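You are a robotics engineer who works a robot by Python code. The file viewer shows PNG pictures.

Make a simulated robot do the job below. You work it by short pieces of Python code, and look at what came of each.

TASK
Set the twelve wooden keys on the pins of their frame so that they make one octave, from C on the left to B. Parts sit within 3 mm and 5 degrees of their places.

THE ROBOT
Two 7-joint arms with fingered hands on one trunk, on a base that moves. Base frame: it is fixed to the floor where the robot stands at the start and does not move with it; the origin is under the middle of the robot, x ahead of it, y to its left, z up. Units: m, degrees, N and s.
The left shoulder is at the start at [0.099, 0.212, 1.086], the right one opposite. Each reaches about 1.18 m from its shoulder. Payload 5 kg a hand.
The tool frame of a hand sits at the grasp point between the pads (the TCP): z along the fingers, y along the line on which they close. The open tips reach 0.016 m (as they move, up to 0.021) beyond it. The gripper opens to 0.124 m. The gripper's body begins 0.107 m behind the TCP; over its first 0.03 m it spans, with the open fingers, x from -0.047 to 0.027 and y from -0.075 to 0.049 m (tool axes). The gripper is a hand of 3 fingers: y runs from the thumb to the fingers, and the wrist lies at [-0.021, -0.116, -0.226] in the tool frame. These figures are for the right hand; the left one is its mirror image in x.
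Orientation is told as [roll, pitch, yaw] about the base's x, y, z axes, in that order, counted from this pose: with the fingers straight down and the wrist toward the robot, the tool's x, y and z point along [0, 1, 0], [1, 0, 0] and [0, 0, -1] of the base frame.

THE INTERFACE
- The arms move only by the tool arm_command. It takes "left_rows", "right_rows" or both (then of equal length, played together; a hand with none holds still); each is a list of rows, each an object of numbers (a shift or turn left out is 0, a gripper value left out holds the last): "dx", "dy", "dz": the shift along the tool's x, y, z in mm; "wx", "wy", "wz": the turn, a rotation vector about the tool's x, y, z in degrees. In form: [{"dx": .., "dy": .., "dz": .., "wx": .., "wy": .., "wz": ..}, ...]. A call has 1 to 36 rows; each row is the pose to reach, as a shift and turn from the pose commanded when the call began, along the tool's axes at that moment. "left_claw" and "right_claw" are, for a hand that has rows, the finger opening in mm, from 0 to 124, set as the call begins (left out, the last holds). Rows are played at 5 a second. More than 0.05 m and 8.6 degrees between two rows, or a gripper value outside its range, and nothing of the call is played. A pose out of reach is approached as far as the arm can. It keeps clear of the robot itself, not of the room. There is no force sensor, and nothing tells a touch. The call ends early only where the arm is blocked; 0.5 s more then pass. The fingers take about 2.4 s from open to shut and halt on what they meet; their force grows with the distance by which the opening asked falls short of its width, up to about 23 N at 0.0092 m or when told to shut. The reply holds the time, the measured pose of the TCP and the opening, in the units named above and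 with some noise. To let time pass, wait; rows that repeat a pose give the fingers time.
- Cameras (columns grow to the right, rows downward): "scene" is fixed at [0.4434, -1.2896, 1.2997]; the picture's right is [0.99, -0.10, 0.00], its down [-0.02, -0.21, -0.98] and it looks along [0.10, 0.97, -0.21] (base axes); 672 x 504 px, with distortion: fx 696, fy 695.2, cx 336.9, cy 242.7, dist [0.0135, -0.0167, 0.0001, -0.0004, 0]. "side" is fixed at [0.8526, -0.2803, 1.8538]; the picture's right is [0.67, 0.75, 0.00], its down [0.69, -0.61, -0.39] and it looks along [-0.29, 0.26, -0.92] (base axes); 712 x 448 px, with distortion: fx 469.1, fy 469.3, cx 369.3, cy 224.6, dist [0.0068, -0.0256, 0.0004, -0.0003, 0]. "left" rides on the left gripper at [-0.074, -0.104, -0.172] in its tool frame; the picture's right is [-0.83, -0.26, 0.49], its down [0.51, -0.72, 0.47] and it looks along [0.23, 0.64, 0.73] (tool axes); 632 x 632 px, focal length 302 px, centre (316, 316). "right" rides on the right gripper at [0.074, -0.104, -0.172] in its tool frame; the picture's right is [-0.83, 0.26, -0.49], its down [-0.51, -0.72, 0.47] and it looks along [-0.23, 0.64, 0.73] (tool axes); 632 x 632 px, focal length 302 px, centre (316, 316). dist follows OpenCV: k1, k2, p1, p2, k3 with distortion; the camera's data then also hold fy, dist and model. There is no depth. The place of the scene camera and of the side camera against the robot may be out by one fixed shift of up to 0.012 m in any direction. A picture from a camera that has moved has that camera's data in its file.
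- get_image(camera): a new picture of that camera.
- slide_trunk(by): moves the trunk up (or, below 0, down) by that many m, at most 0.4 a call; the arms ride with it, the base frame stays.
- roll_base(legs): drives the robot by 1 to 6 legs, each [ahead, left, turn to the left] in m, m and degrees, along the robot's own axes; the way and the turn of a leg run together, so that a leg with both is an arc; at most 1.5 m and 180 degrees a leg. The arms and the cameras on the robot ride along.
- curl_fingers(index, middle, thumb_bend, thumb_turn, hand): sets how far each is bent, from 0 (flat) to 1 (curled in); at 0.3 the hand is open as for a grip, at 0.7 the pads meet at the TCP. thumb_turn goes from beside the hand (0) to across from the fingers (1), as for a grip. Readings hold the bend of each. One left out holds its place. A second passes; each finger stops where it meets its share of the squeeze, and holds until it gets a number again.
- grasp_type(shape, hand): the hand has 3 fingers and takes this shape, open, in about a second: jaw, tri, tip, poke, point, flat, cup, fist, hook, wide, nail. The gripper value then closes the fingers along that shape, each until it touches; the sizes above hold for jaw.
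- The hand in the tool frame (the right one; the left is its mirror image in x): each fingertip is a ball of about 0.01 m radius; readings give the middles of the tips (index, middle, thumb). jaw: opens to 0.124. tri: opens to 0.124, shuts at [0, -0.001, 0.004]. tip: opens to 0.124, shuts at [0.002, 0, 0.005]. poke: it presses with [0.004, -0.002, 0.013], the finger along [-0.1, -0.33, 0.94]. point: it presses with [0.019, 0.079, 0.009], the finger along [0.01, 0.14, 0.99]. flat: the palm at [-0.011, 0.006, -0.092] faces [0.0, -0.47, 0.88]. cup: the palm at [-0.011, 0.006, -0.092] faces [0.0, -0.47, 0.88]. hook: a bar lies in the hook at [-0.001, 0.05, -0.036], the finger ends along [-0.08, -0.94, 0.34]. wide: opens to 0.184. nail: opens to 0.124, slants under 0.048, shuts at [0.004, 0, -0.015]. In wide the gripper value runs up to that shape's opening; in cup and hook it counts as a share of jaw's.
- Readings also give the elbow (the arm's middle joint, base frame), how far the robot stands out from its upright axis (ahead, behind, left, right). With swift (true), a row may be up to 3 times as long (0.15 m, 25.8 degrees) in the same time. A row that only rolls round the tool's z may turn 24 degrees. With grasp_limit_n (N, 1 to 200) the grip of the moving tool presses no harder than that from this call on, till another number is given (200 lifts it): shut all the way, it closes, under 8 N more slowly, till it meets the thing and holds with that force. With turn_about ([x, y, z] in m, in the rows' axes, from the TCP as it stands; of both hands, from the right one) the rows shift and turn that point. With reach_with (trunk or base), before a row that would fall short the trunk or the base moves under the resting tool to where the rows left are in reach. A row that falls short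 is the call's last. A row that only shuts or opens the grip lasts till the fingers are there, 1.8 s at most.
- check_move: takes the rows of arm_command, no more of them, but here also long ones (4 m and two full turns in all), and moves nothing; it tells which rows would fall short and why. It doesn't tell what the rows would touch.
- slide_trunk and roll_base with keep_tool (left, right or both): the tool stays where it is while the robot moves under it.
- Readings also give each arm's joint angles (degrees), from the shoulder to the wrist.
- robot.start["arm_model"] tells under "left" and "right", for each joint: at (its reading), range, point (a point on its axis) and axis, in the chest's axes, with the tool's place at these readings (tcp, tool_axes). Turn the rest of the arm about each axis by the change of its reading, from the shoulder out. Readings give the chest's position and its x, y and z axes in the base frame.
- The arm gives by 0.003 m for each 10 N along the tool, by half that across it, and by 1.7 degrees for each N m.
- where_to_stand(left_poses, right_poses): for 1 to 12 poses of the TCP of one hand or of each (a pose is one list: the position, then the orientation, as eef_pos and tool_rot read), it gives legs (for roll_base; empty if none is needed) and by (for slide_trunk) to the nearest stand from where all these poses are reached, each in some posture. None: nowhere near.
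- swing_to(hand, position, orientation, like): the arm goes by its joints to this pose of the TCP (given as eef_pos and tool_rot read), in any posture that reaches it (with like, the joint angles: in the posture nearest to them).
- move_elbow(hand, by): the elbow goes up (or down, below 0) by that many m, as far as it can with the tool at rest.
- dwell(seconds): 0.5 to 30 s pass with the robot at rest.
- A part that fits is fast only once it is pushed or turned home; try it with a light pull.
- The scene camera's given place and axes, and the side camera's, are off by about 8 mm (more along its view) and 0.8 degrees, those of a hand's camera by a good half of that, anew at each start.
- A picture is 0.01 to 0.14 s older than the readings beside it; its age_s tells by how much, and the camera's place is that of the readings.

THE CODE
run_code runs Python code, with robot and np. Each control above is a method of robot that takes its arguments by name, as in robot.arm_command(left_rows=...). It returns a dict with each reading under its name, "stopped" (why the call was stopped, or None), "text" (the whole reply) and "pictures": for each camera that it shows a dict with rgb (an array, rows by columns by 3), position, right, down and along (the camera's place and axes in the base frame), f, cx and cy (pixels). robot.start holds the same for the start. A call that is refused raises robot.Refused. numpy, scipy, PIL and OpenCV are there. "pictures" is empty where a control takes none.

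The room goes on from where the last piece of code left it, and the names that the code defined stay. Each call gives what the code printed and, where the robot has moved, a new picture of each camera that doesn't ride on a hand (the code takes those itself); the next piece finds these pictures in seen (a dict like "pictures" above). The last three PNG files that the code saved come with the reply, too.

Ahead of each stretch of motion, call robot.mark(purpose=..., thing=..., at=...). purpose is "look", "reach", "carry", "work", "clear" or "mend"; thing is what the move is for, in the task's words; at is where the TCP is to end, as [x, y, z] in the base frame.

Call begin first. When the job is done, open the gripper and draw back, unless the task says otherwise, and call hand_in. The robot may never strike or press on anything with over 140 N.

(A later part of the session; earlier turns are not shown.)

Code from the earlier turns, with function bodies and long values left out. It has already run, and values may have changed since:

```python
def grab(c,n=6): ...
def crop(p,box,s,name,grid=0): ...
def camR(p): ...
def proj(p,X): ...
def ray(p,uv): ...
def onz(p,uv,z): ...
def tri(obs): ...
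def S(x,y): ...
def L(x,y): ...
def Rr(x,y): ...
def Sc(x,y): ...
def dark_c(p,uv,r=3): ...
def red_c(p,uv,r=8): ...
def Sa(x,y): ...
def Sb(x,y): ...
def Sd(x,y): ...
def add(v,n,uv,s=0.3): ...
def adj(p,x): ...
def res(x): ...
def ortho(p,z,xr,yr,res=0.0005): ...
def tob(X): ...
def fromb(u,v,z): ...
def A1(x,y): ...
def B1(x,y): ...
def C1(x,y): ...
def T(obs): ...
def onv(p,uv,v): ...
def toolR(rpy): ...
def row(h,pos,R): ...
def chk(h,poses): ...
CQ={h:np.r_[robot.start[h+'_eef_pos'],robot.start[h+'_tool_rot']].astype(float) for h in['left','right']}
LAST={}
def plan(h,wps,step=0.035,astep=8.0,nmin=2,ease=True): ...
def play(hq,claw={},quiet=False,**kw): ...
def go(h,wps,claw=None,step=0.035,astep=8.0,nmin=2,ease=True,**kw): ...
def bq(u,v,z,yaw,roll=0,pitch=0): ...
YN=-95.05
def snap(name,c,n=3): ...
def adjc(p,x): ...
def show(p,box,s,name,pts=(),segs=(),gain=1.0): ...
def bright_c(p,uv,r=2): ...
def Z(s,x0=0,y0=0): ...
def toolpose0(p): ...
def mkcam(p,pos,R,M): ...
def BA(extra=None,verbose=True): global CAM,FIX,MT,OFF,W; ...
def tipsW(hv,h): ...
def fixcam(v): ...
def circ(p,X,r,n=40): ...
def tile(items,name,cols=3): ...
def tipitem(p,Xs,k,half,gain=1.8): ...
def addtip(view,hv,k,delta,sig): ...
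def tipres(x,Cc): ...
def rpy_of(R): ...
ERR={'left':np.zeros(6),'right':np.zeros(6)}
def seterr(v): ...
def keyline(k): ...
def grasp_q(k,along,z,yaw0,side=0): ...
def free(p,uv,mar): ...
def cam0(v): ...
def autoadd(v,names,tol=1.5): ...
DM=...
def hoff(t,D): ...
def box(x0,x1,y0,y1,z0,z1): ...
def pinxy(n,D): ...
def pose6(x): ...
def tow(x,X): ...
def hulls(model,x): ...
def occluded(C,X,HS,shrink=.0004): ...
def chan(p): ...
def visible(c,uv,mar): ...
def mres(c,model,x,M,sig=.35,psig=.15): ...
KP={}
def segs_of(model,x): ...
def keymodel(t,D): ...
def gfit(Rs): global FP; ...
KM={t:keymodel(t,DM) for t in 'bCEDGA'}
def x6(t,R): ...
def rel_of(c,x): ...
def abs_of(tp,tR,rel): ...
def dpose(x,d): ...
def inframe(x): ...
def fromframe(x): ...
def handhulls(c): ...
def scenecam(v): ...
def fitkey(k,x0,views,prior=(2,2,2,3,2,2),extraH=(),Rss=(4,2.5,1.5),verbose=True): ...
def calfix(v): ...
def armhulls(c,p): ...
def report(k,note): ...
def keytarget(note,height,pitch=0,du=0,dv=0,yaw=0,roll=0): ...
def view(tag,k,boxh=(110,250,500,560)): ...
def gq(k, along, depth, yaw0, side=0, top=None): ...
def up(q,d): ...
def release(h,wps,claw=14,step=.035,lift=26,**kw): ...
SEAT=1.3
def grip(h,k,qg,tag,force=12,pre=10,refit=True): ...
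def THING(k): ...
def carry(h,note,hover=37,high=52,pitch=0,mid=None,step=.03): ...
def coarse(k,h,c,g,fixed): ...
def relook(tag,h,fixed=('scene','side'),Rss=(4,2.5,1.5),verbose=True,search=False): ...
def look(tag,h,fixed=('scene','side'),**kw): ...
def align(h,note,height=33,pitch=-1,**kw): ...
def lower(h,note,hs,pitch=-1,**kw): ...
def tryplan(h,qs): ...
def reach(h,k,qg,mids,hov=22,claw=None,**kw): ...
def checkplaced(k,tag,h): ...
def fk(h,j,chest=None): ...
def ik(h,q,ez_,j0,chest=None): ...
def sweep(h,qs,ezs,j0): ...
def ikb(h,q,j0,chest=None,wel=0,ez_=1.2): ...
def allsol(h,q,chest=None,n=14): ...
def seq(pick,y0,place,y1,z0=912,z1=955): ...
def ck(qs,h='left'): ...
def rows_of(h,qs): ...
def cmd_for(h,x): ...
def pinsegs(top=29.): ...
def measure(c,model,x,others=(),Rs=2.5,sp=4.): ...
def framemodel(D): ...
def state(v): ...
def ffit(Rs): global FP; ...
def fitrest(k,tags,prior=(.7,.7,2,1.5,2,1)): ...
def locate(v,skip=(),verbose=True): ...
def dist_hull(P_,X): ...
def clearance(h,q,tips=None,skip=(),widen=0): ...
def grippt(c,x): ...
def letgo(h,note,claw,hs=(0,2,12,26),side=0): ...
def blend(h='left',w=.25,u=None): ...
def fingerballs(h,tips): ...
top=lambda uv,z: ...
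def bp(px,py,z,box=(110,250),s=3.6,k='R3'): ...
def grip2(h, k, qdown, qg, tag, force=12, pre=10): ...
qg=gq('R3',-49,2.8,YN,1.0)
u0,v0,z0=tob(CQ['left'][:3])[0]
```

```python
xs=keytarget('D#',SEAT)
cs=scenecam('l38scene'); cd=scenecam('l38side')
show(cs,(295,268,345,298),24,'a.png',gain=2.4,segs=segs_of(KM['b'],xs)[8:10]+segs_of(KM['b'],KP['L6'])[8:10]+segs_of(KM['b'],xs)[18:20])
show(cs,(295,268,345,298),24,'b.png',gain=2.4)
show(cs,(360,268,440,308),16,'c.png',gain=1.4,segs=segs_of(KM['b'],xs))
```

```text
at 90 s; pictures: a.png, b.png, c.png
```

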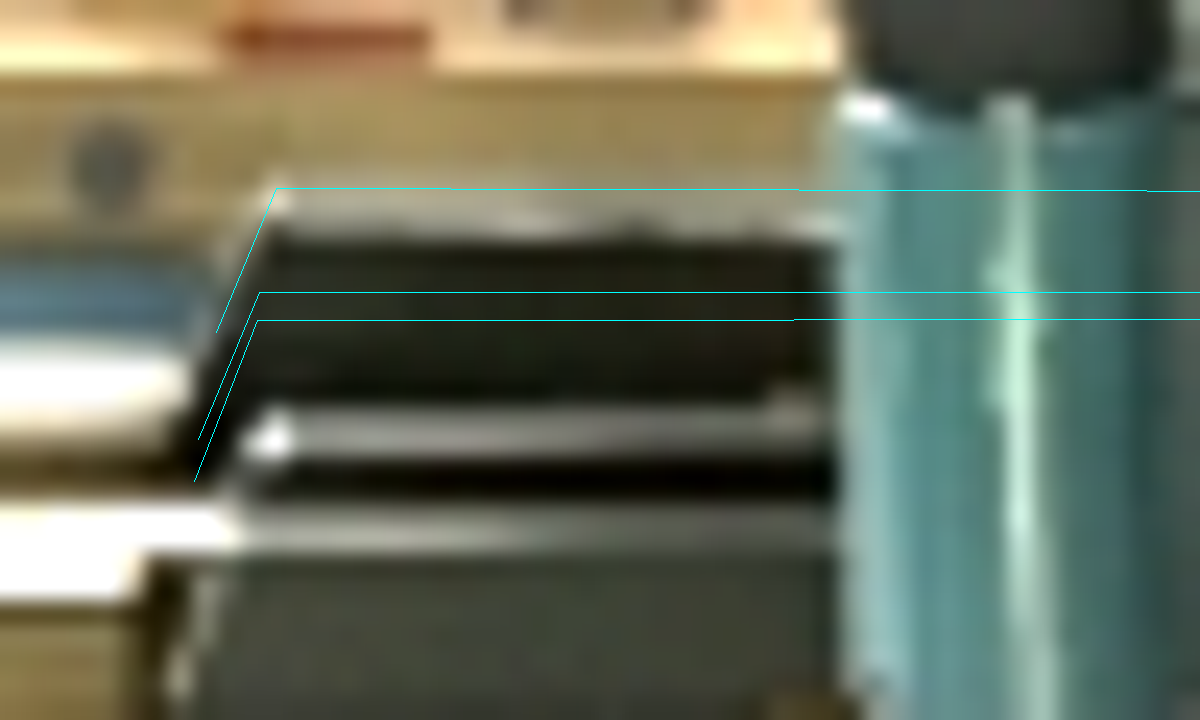

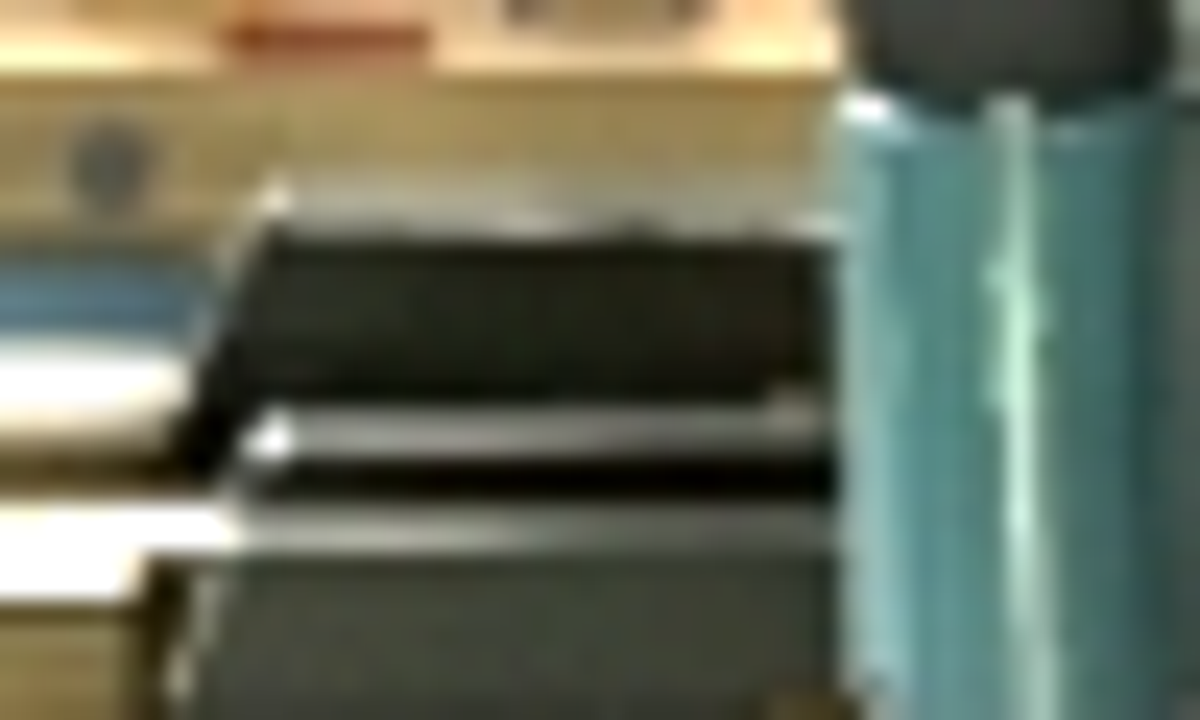

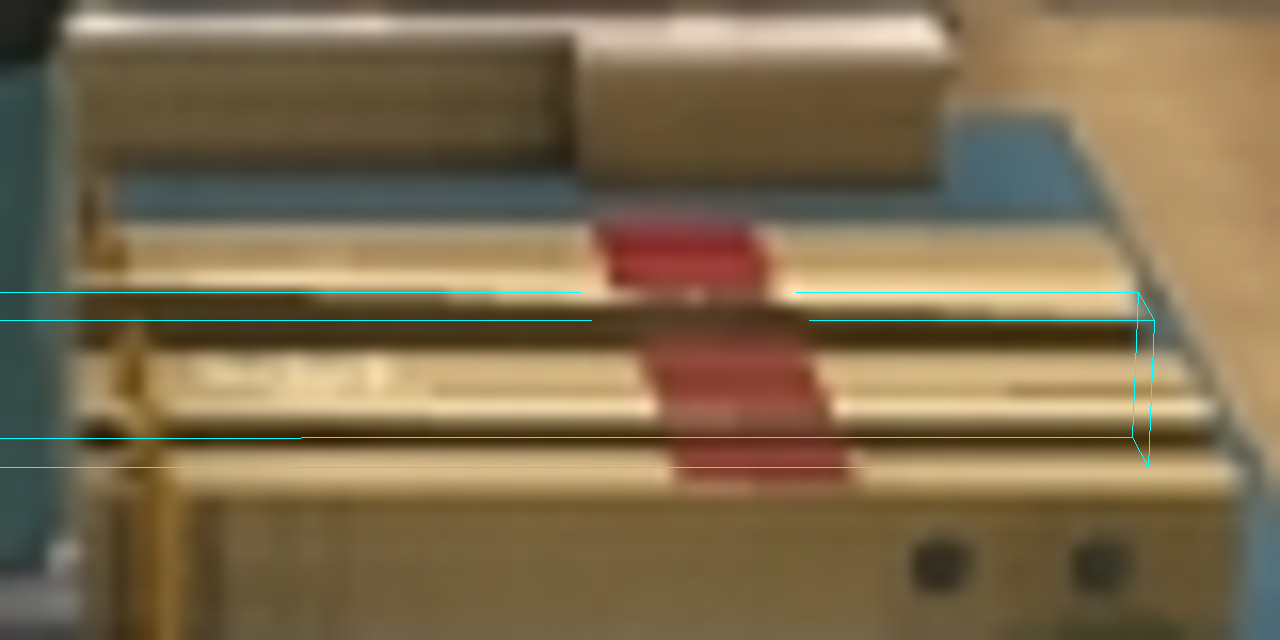

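```python
qd=gq('R3',-48.7,3.2,YN,1.5); qg=gq('R3',-48.7,3.2,YN,.6)
c=grip2('left','R3',qd,qg,'l39',force=13,pre=10)
print(grippt(c,KP['R3']).round(2), ERR['left'].round(4))
x=fitkey('R2',KP['R2'],[CAM['l39']],prior=(1,1.5,.15,2,.1,2))
snap('l39scene','scene',3)['name']='l39scene'
view('l39','R3')
```

```text
left t 91.3 rows 2 stopped None err mm [ 0.4 -1.2 -0.4] deg [ 0.17 -0.11  0.11] open 0.012
left t 92.6 rows 3 stopped None err mm [ 1.9 -0.4 -1. ] deg [ 0.17 -0.11  0.11] open 0.0065
  tips [[-0.0078, 0.0117, 0.0044], [0.015, 0.0116, 0.0048], [-0.0001, -0.0135, 0.003]] joints [134.1, 17.6, -92.1, 106.3, 102.9, -51.3, -8.5] elbow [0.5567, 0.3221, 1.1583]
l39 shift [-0.25 -0.21 -0.36 -0.01  0.01  0.  ] n 642 nF 99 med 0.28 ERR [ 1.78 -0.61 -0.13] [ 0.16 -0.06  0.03]
R3 d [ 0.59  0.1   0.05  2.85 -0.02  0.45] sd [0.17 0.14 0.16 0.66 0.08 0.08] n [(113, 1)] med 0.1
  rel [49.93 -0.51 13.81]
[-49.94   0.61   9.25] [ 0.0018 -0.0006 -0.0001  0.1608 -0.0583  0.0344]
R2 d [ 0.09 -0.17 -0.32  0.48 -0.23  0.09] sd [0.21 0.08 0.17 0.25 0.14 0.06] n [(296, 1)] med 0.21
at 93 s; pictures: scene, side, a.png, b.png
```

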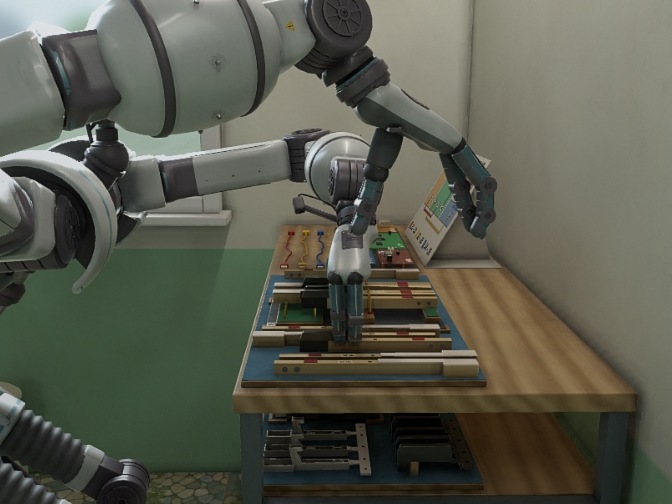

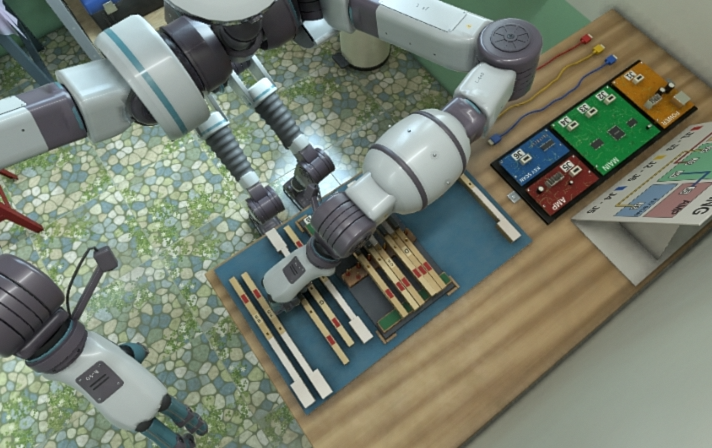

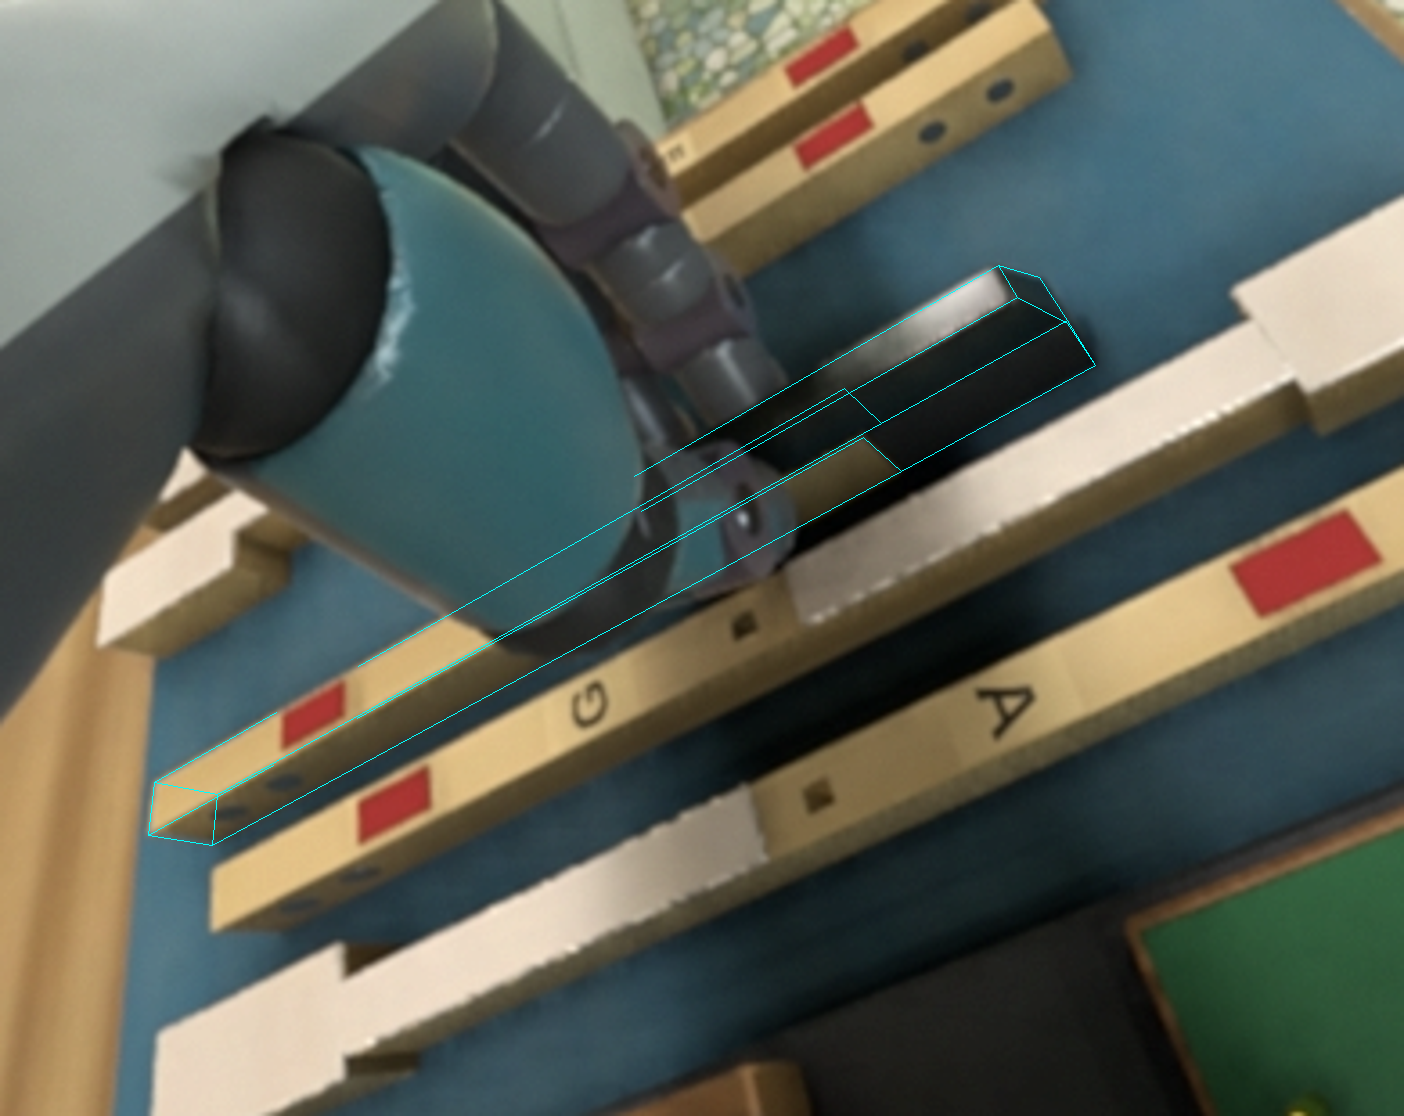

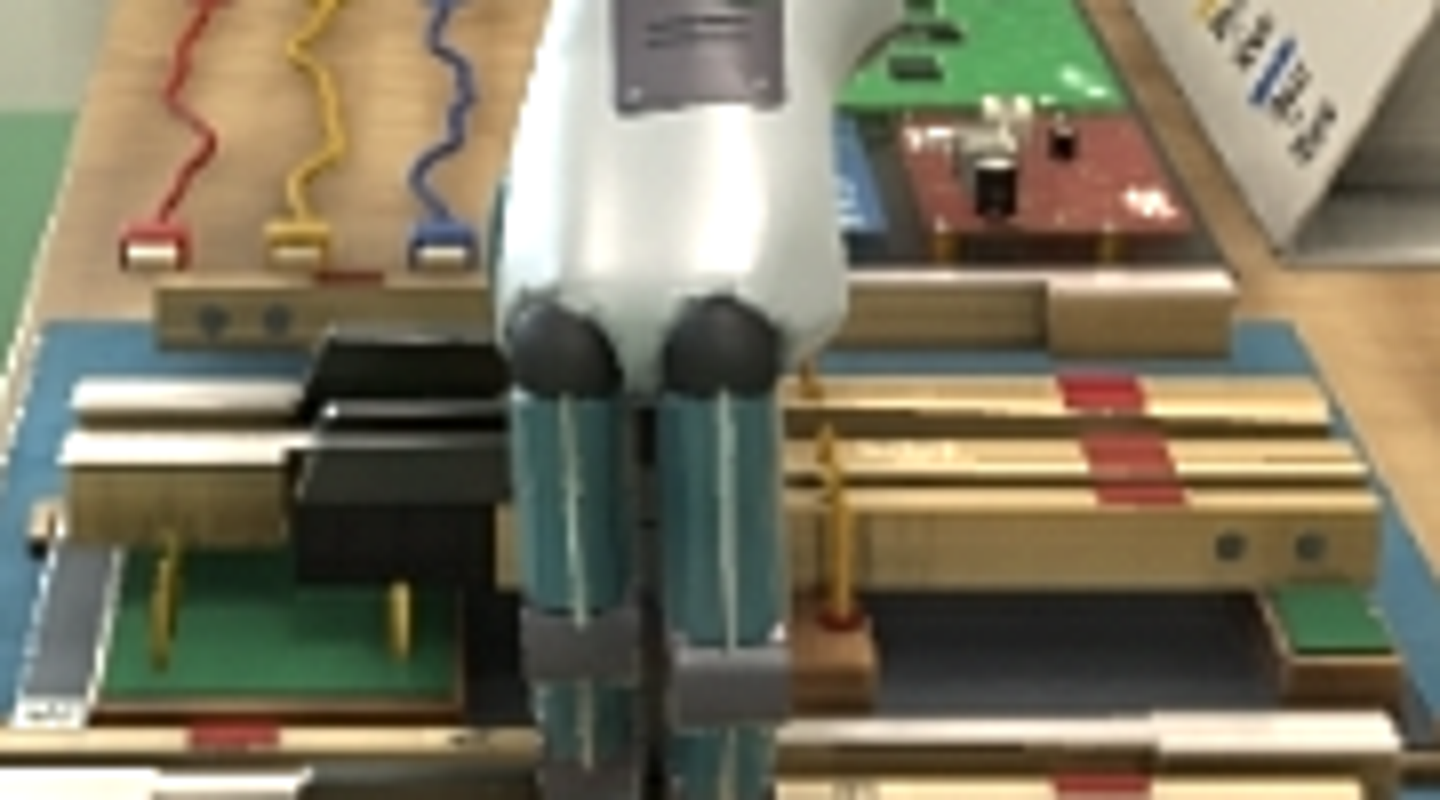

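```python
blend(w=.3)
carry('left','A#',hover=47,high=60,pitch=-1)
look('l40','left',search=True); report('R3','A#'); view('l40','R3')
fitrest('R4',['l40'])
show(CAM['l40'],(150,380,620,632),3,'c.png',segs=segs_of(KM['b'],KP['R4']),gain=1.5)
```

```text
left t 95.1 rows 10 stopped None err mm [1.  0.3 1.4] deg [-0.12  0.05  0.  ] open 0.006
  coarse [[37.6, 0.0, 3.5, -0.5], [37.3, 3.0, 3.5, -0.5]]
l40 shift [ 0.45 -0.09 -0.31 -0.12  0.01  0.04] n 275 nF 97 med 0.19 ERR [2.43 0.24 1.4 ] [-0.1 -0.1 -0. ]
R3 d [-0.11  0.16  0.24  0.42  0.03  0.  ] sd [0.13 0.11 0.13 0.47 0.09 0.07] n [(122, 1), (73, 1), (48, 2)] med 0.29
  moved in hand [-0.83  0.05 -2.74  1.96  3.28 -0.4 ]  hand-only [ 17.55 -61.47  62.92   1.53   2.42  -0.53]
  key in frame [ 17.45 -61.32  63.16   1.95   2.45  -0.53]
  A#: hole bottom off [-1.3   1.46 45.04] front off [-1.2   2.36 49.21] rear off [-1.41  0.33 39.83] rpy [ 1.95  2.45 -0.53]
R4 d [ 0.11  0.09 -0.    0.7  -0.13 -0.05] sd [0.21 0.07 0.41 0.62 0.23 0.05] n [(141, 1), (0, 0), (31, 1)] med 0.16
  D#: hole bottom off [-1.06 -0.29  5.52] front off [-0.99 -2.15  8.57] rear off [-1.14  2.03  1.72] rpy [0.8  1.79 1.09]
at 95 s; pictures: scene, side, a.png, b.png, c.png
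```

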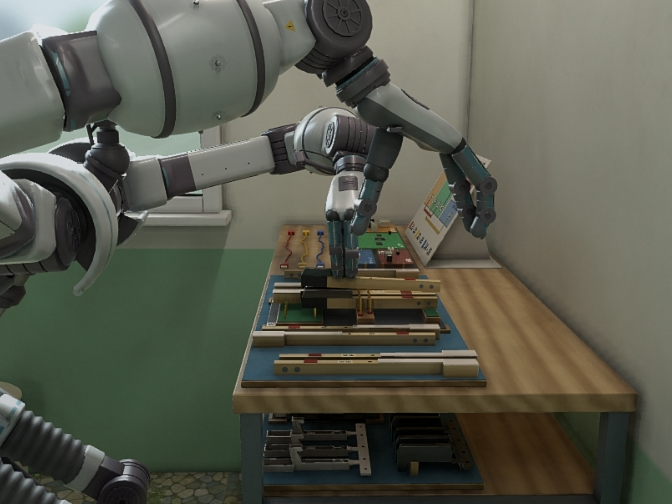

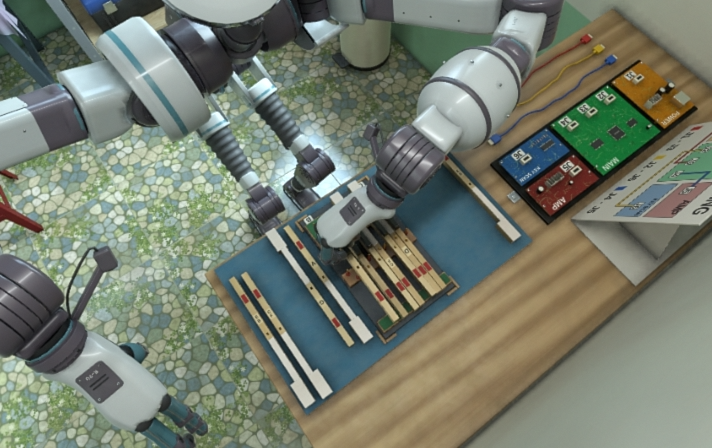

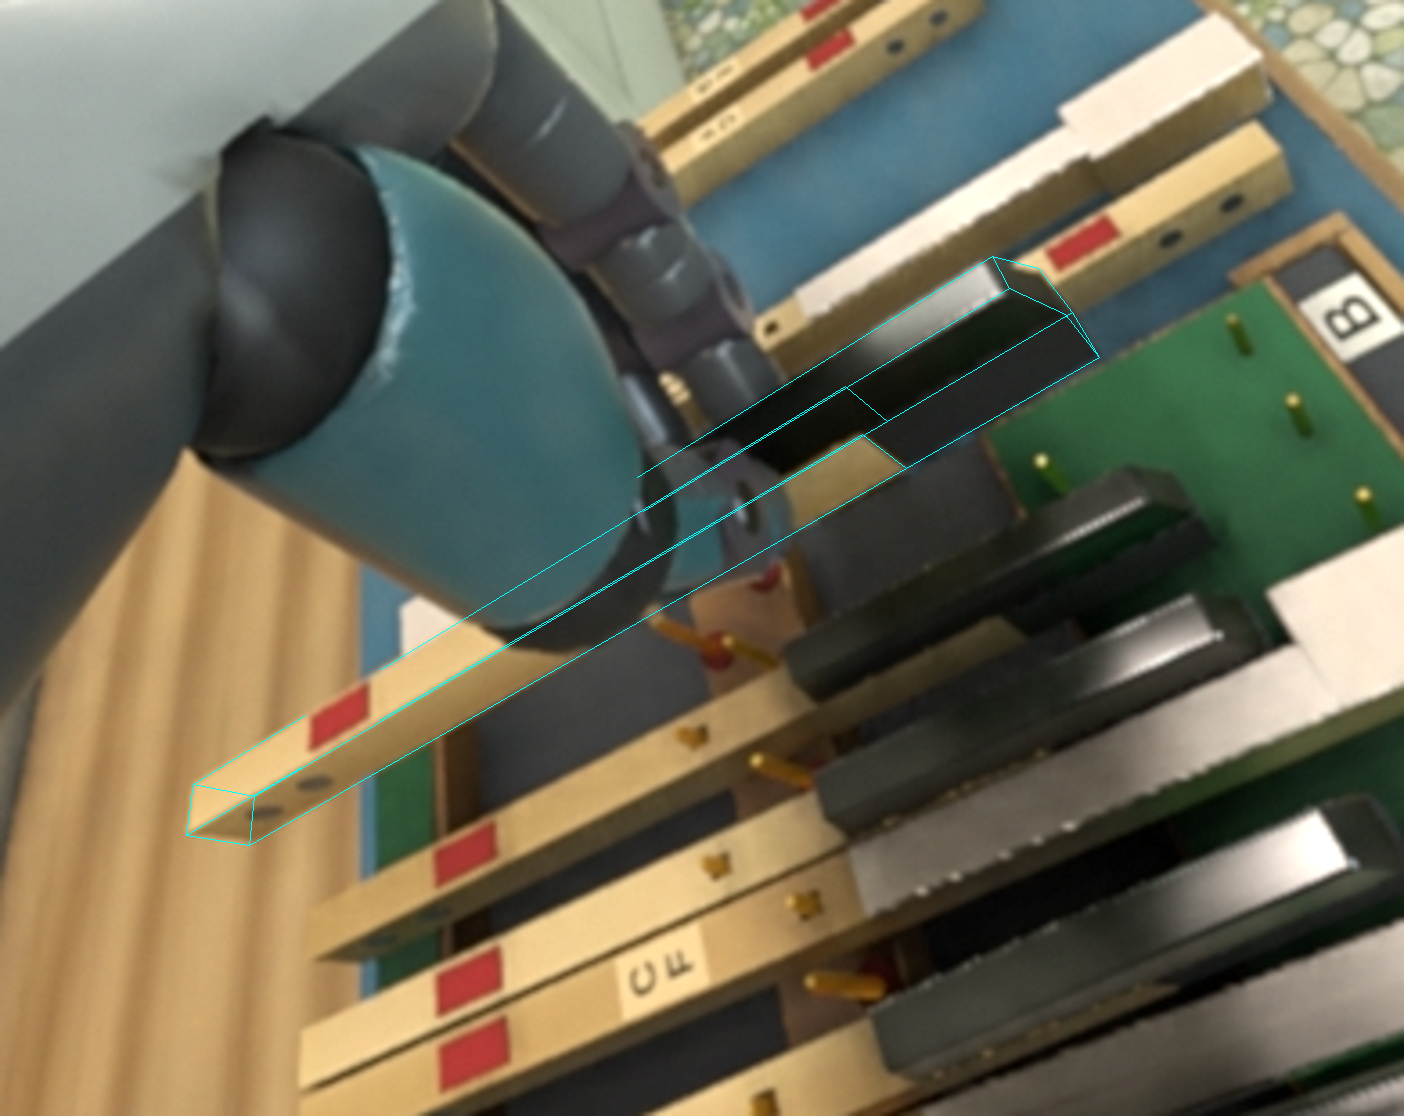

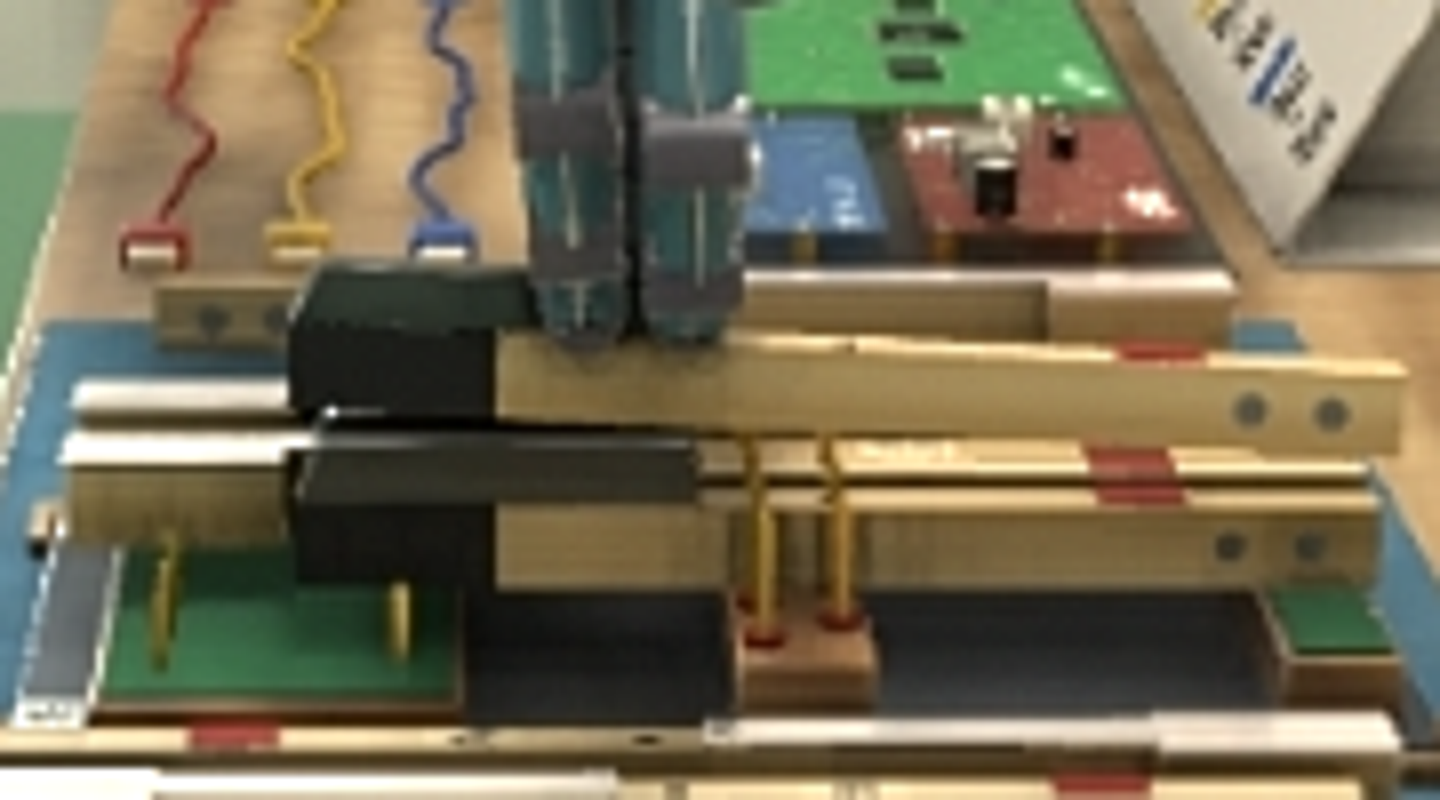

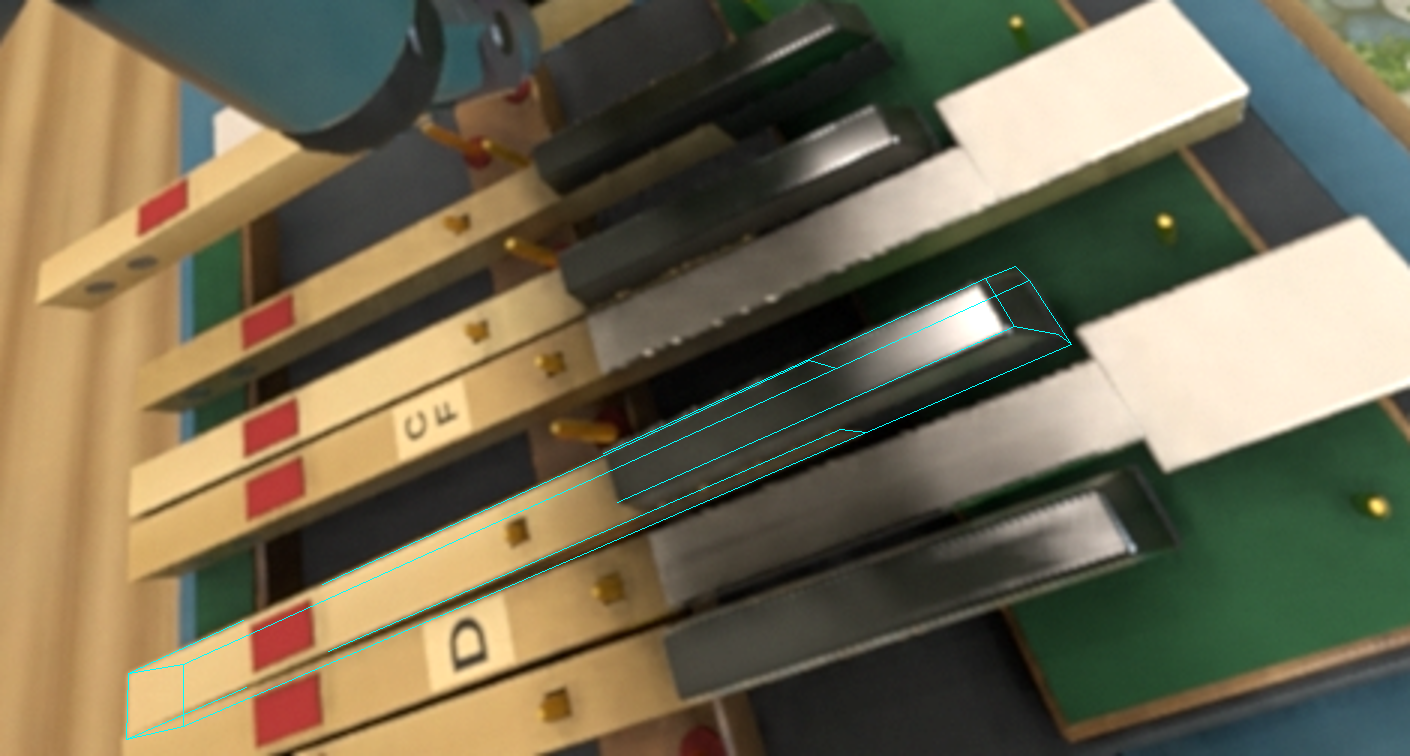

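```python
blend(w=.3)
robot.mark(purpose='carry',thing=THING('R3'),at=cmd_for('left',keytarget('A#',7,-2))[:3].tolist())
lower('left','A#',(42,37,33,30.5,28,24.5,21),pitch=(1,-.5,-1,-1,-1,-1.3,-1.5),du=.3)
look('l41','left'); report('R3','A#'); view('l41','R3')
for hh,p_ in ((10,-3),(8.5,-2.8),(7,-2),(5.5,-1.5),(4,-1)): print(hh,clearance('left',cmd_for('left',keytarget('A#',hh,p_))+ERR['left']))
```

```text
left t 97.0 rows 7 stopped None err mm [1.1 0.2 0.7] deg [ 0.09 -0.12  0.27] open 0.0057
l41 shift [-0.49 -0.07  0.04 -0.02  0.   -0.04] n 271 nF 74 med 0.17 ERR [ 1.41 -0.46  0.6 ] [ 0.1  -0.1   0.19]
R3 d [ 0.03 -0.09 -0.18  0.49 -0.14  0.09] sd [0.12 0.11 0.15 0.51 0.1  0.08] n [(124, 1), (77, 0), (35, 2)] med 0.27
  moved in hand [ 0.12 -0.02 -0.19 -0.8   0.28  0.03]  hand-only [ 17.39 -62.16  38.88  -1.29  -1.2    0.03]
  key in frame [ 17.43 -62.25  38.71  -0.8   -1.34   0.12]
  A#: hole bottom off [-0.13 -0.34 20.57] front off [-0.1  -0.55 18.29] rear off [-0.16 -0.08 23.41] rpy [-0.8  -1.34  0.12]
10 {('thumb', 'G#'): np.float64(-1.9)}
8.5 {('thumb', 'G#'): np.float64(-2.3)}
7 {('thumb', 'G#'): np.float64(-2.8)}
5.5 {('thumb', 'G#'): np.float64(-3.4)}
4 {('thumb', 'G#'): np.float64(-3.8)}
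at 97 s; pictures: scene, side, a.png, b.png
```

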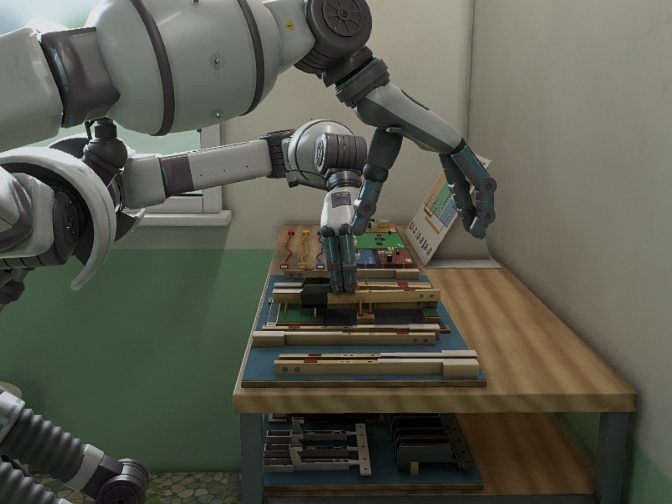

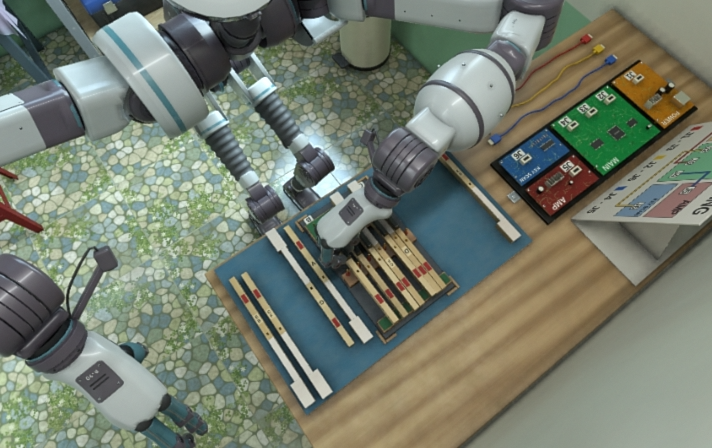

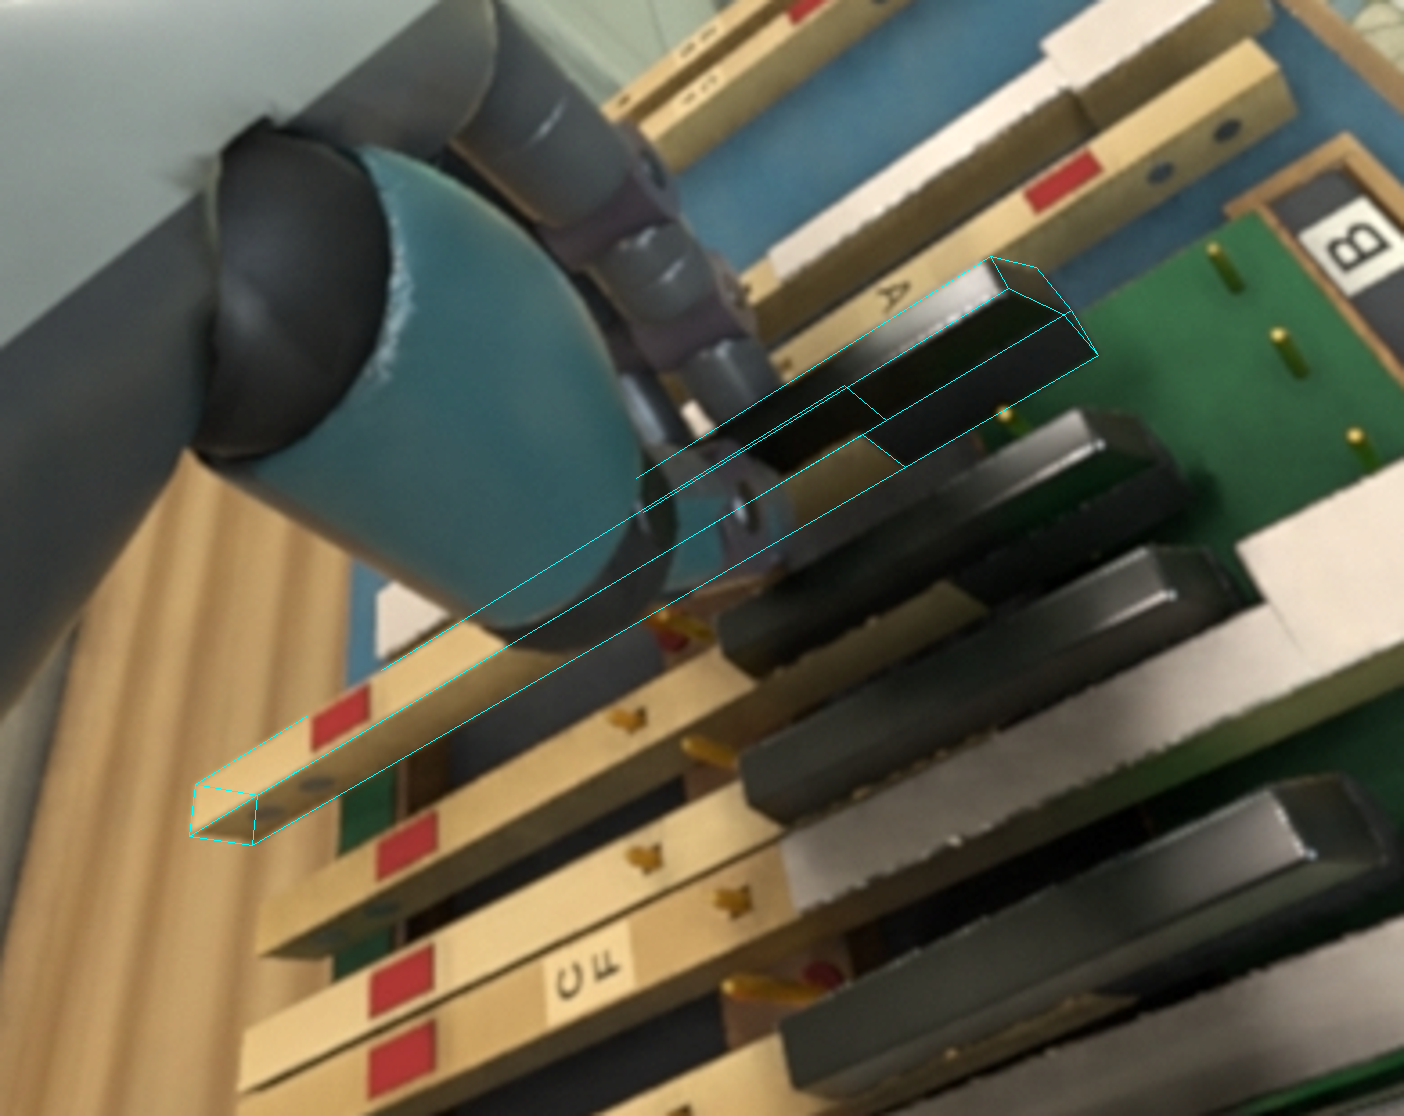

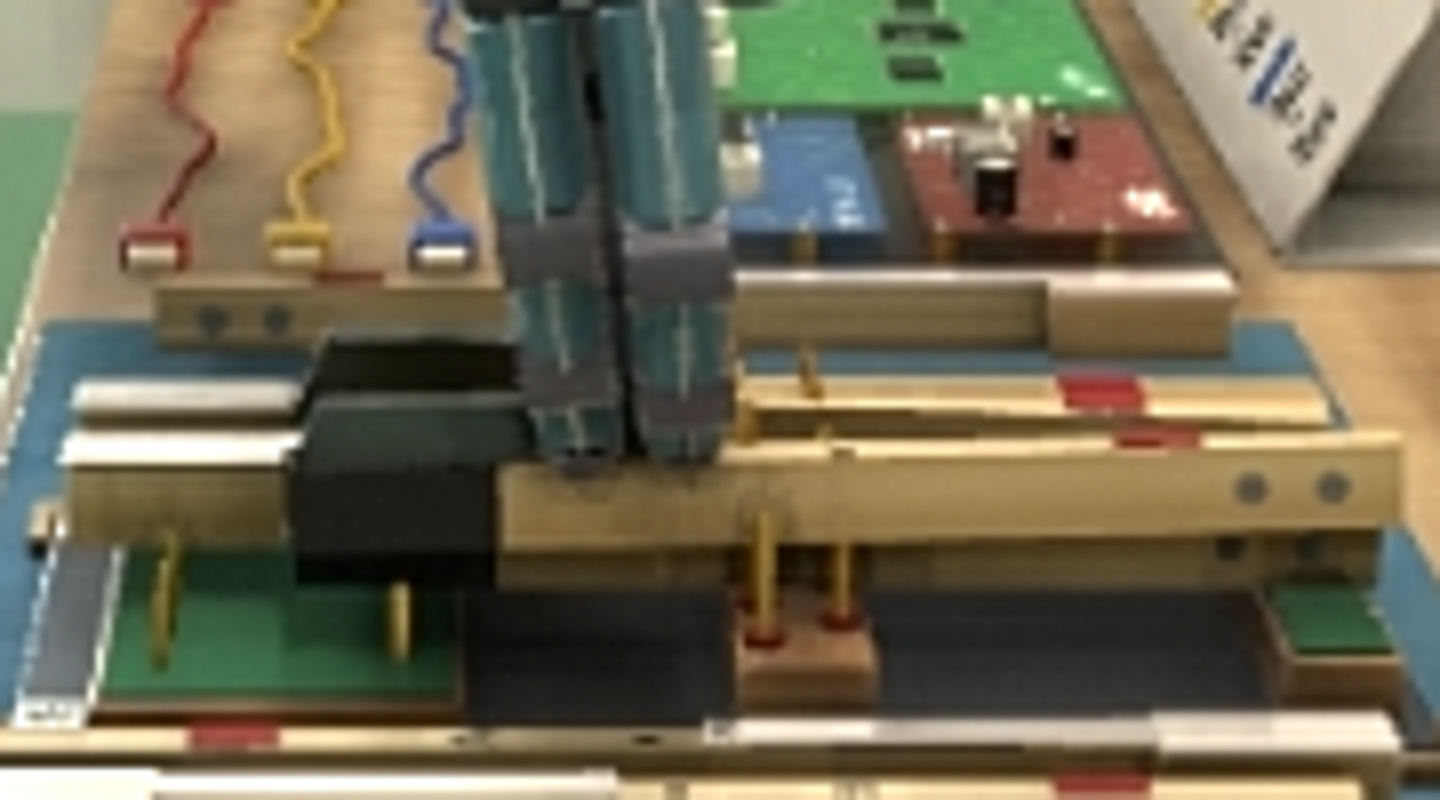

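```python
lower('left','A#',(16.5,12.5,9.8,8.3,7.5),pitch=(-1.8,-2.4,-2.7,-2.8,-2.8),du=.5,dv=.2)
look('l42','left'); report('R3','A#'); view('l42','R3')
```

```text
left t 98.3 rows 5 stopped None err mm [ 1.1 -2.4  2.9] deg [-0.27  0.06  0.29] open 0.0052
l42 shift [ 0.7   0.94 -0.52 -0.03  0.    0.  ] n 278 nF 66 med 0.19 ERR [ 1.52 -1.12  1.52] [-0.24  0.01  0.25]
R3 d [ 0.09 -0.23 -0.61  0.79 -0.41  0.19] sd [0.14 0.14 0.17 0.69 0.12 0.1 ] n [(102, 1), (71, 0), (39, 1)] med 0.3
  moved in hand [-0.69  0.42 -1.56  0.01  1.4   0.39]  hand-only [ 16.96 -61.9   25.26  -0.69  -0.65   0.24]
  key in frame [ 17.06 -62.14  24.66   0.1   -1.06   0.43]
  A#: hole bottom off [-0.59  0.06  6.51] front off [-0.57 -0.67  4.7 ] rear off [-0.61  0.96  8.78] rpy [ 0.1  -1.06  0.43]
at 98 s; pictures: scene, side, a.png, b.png
```

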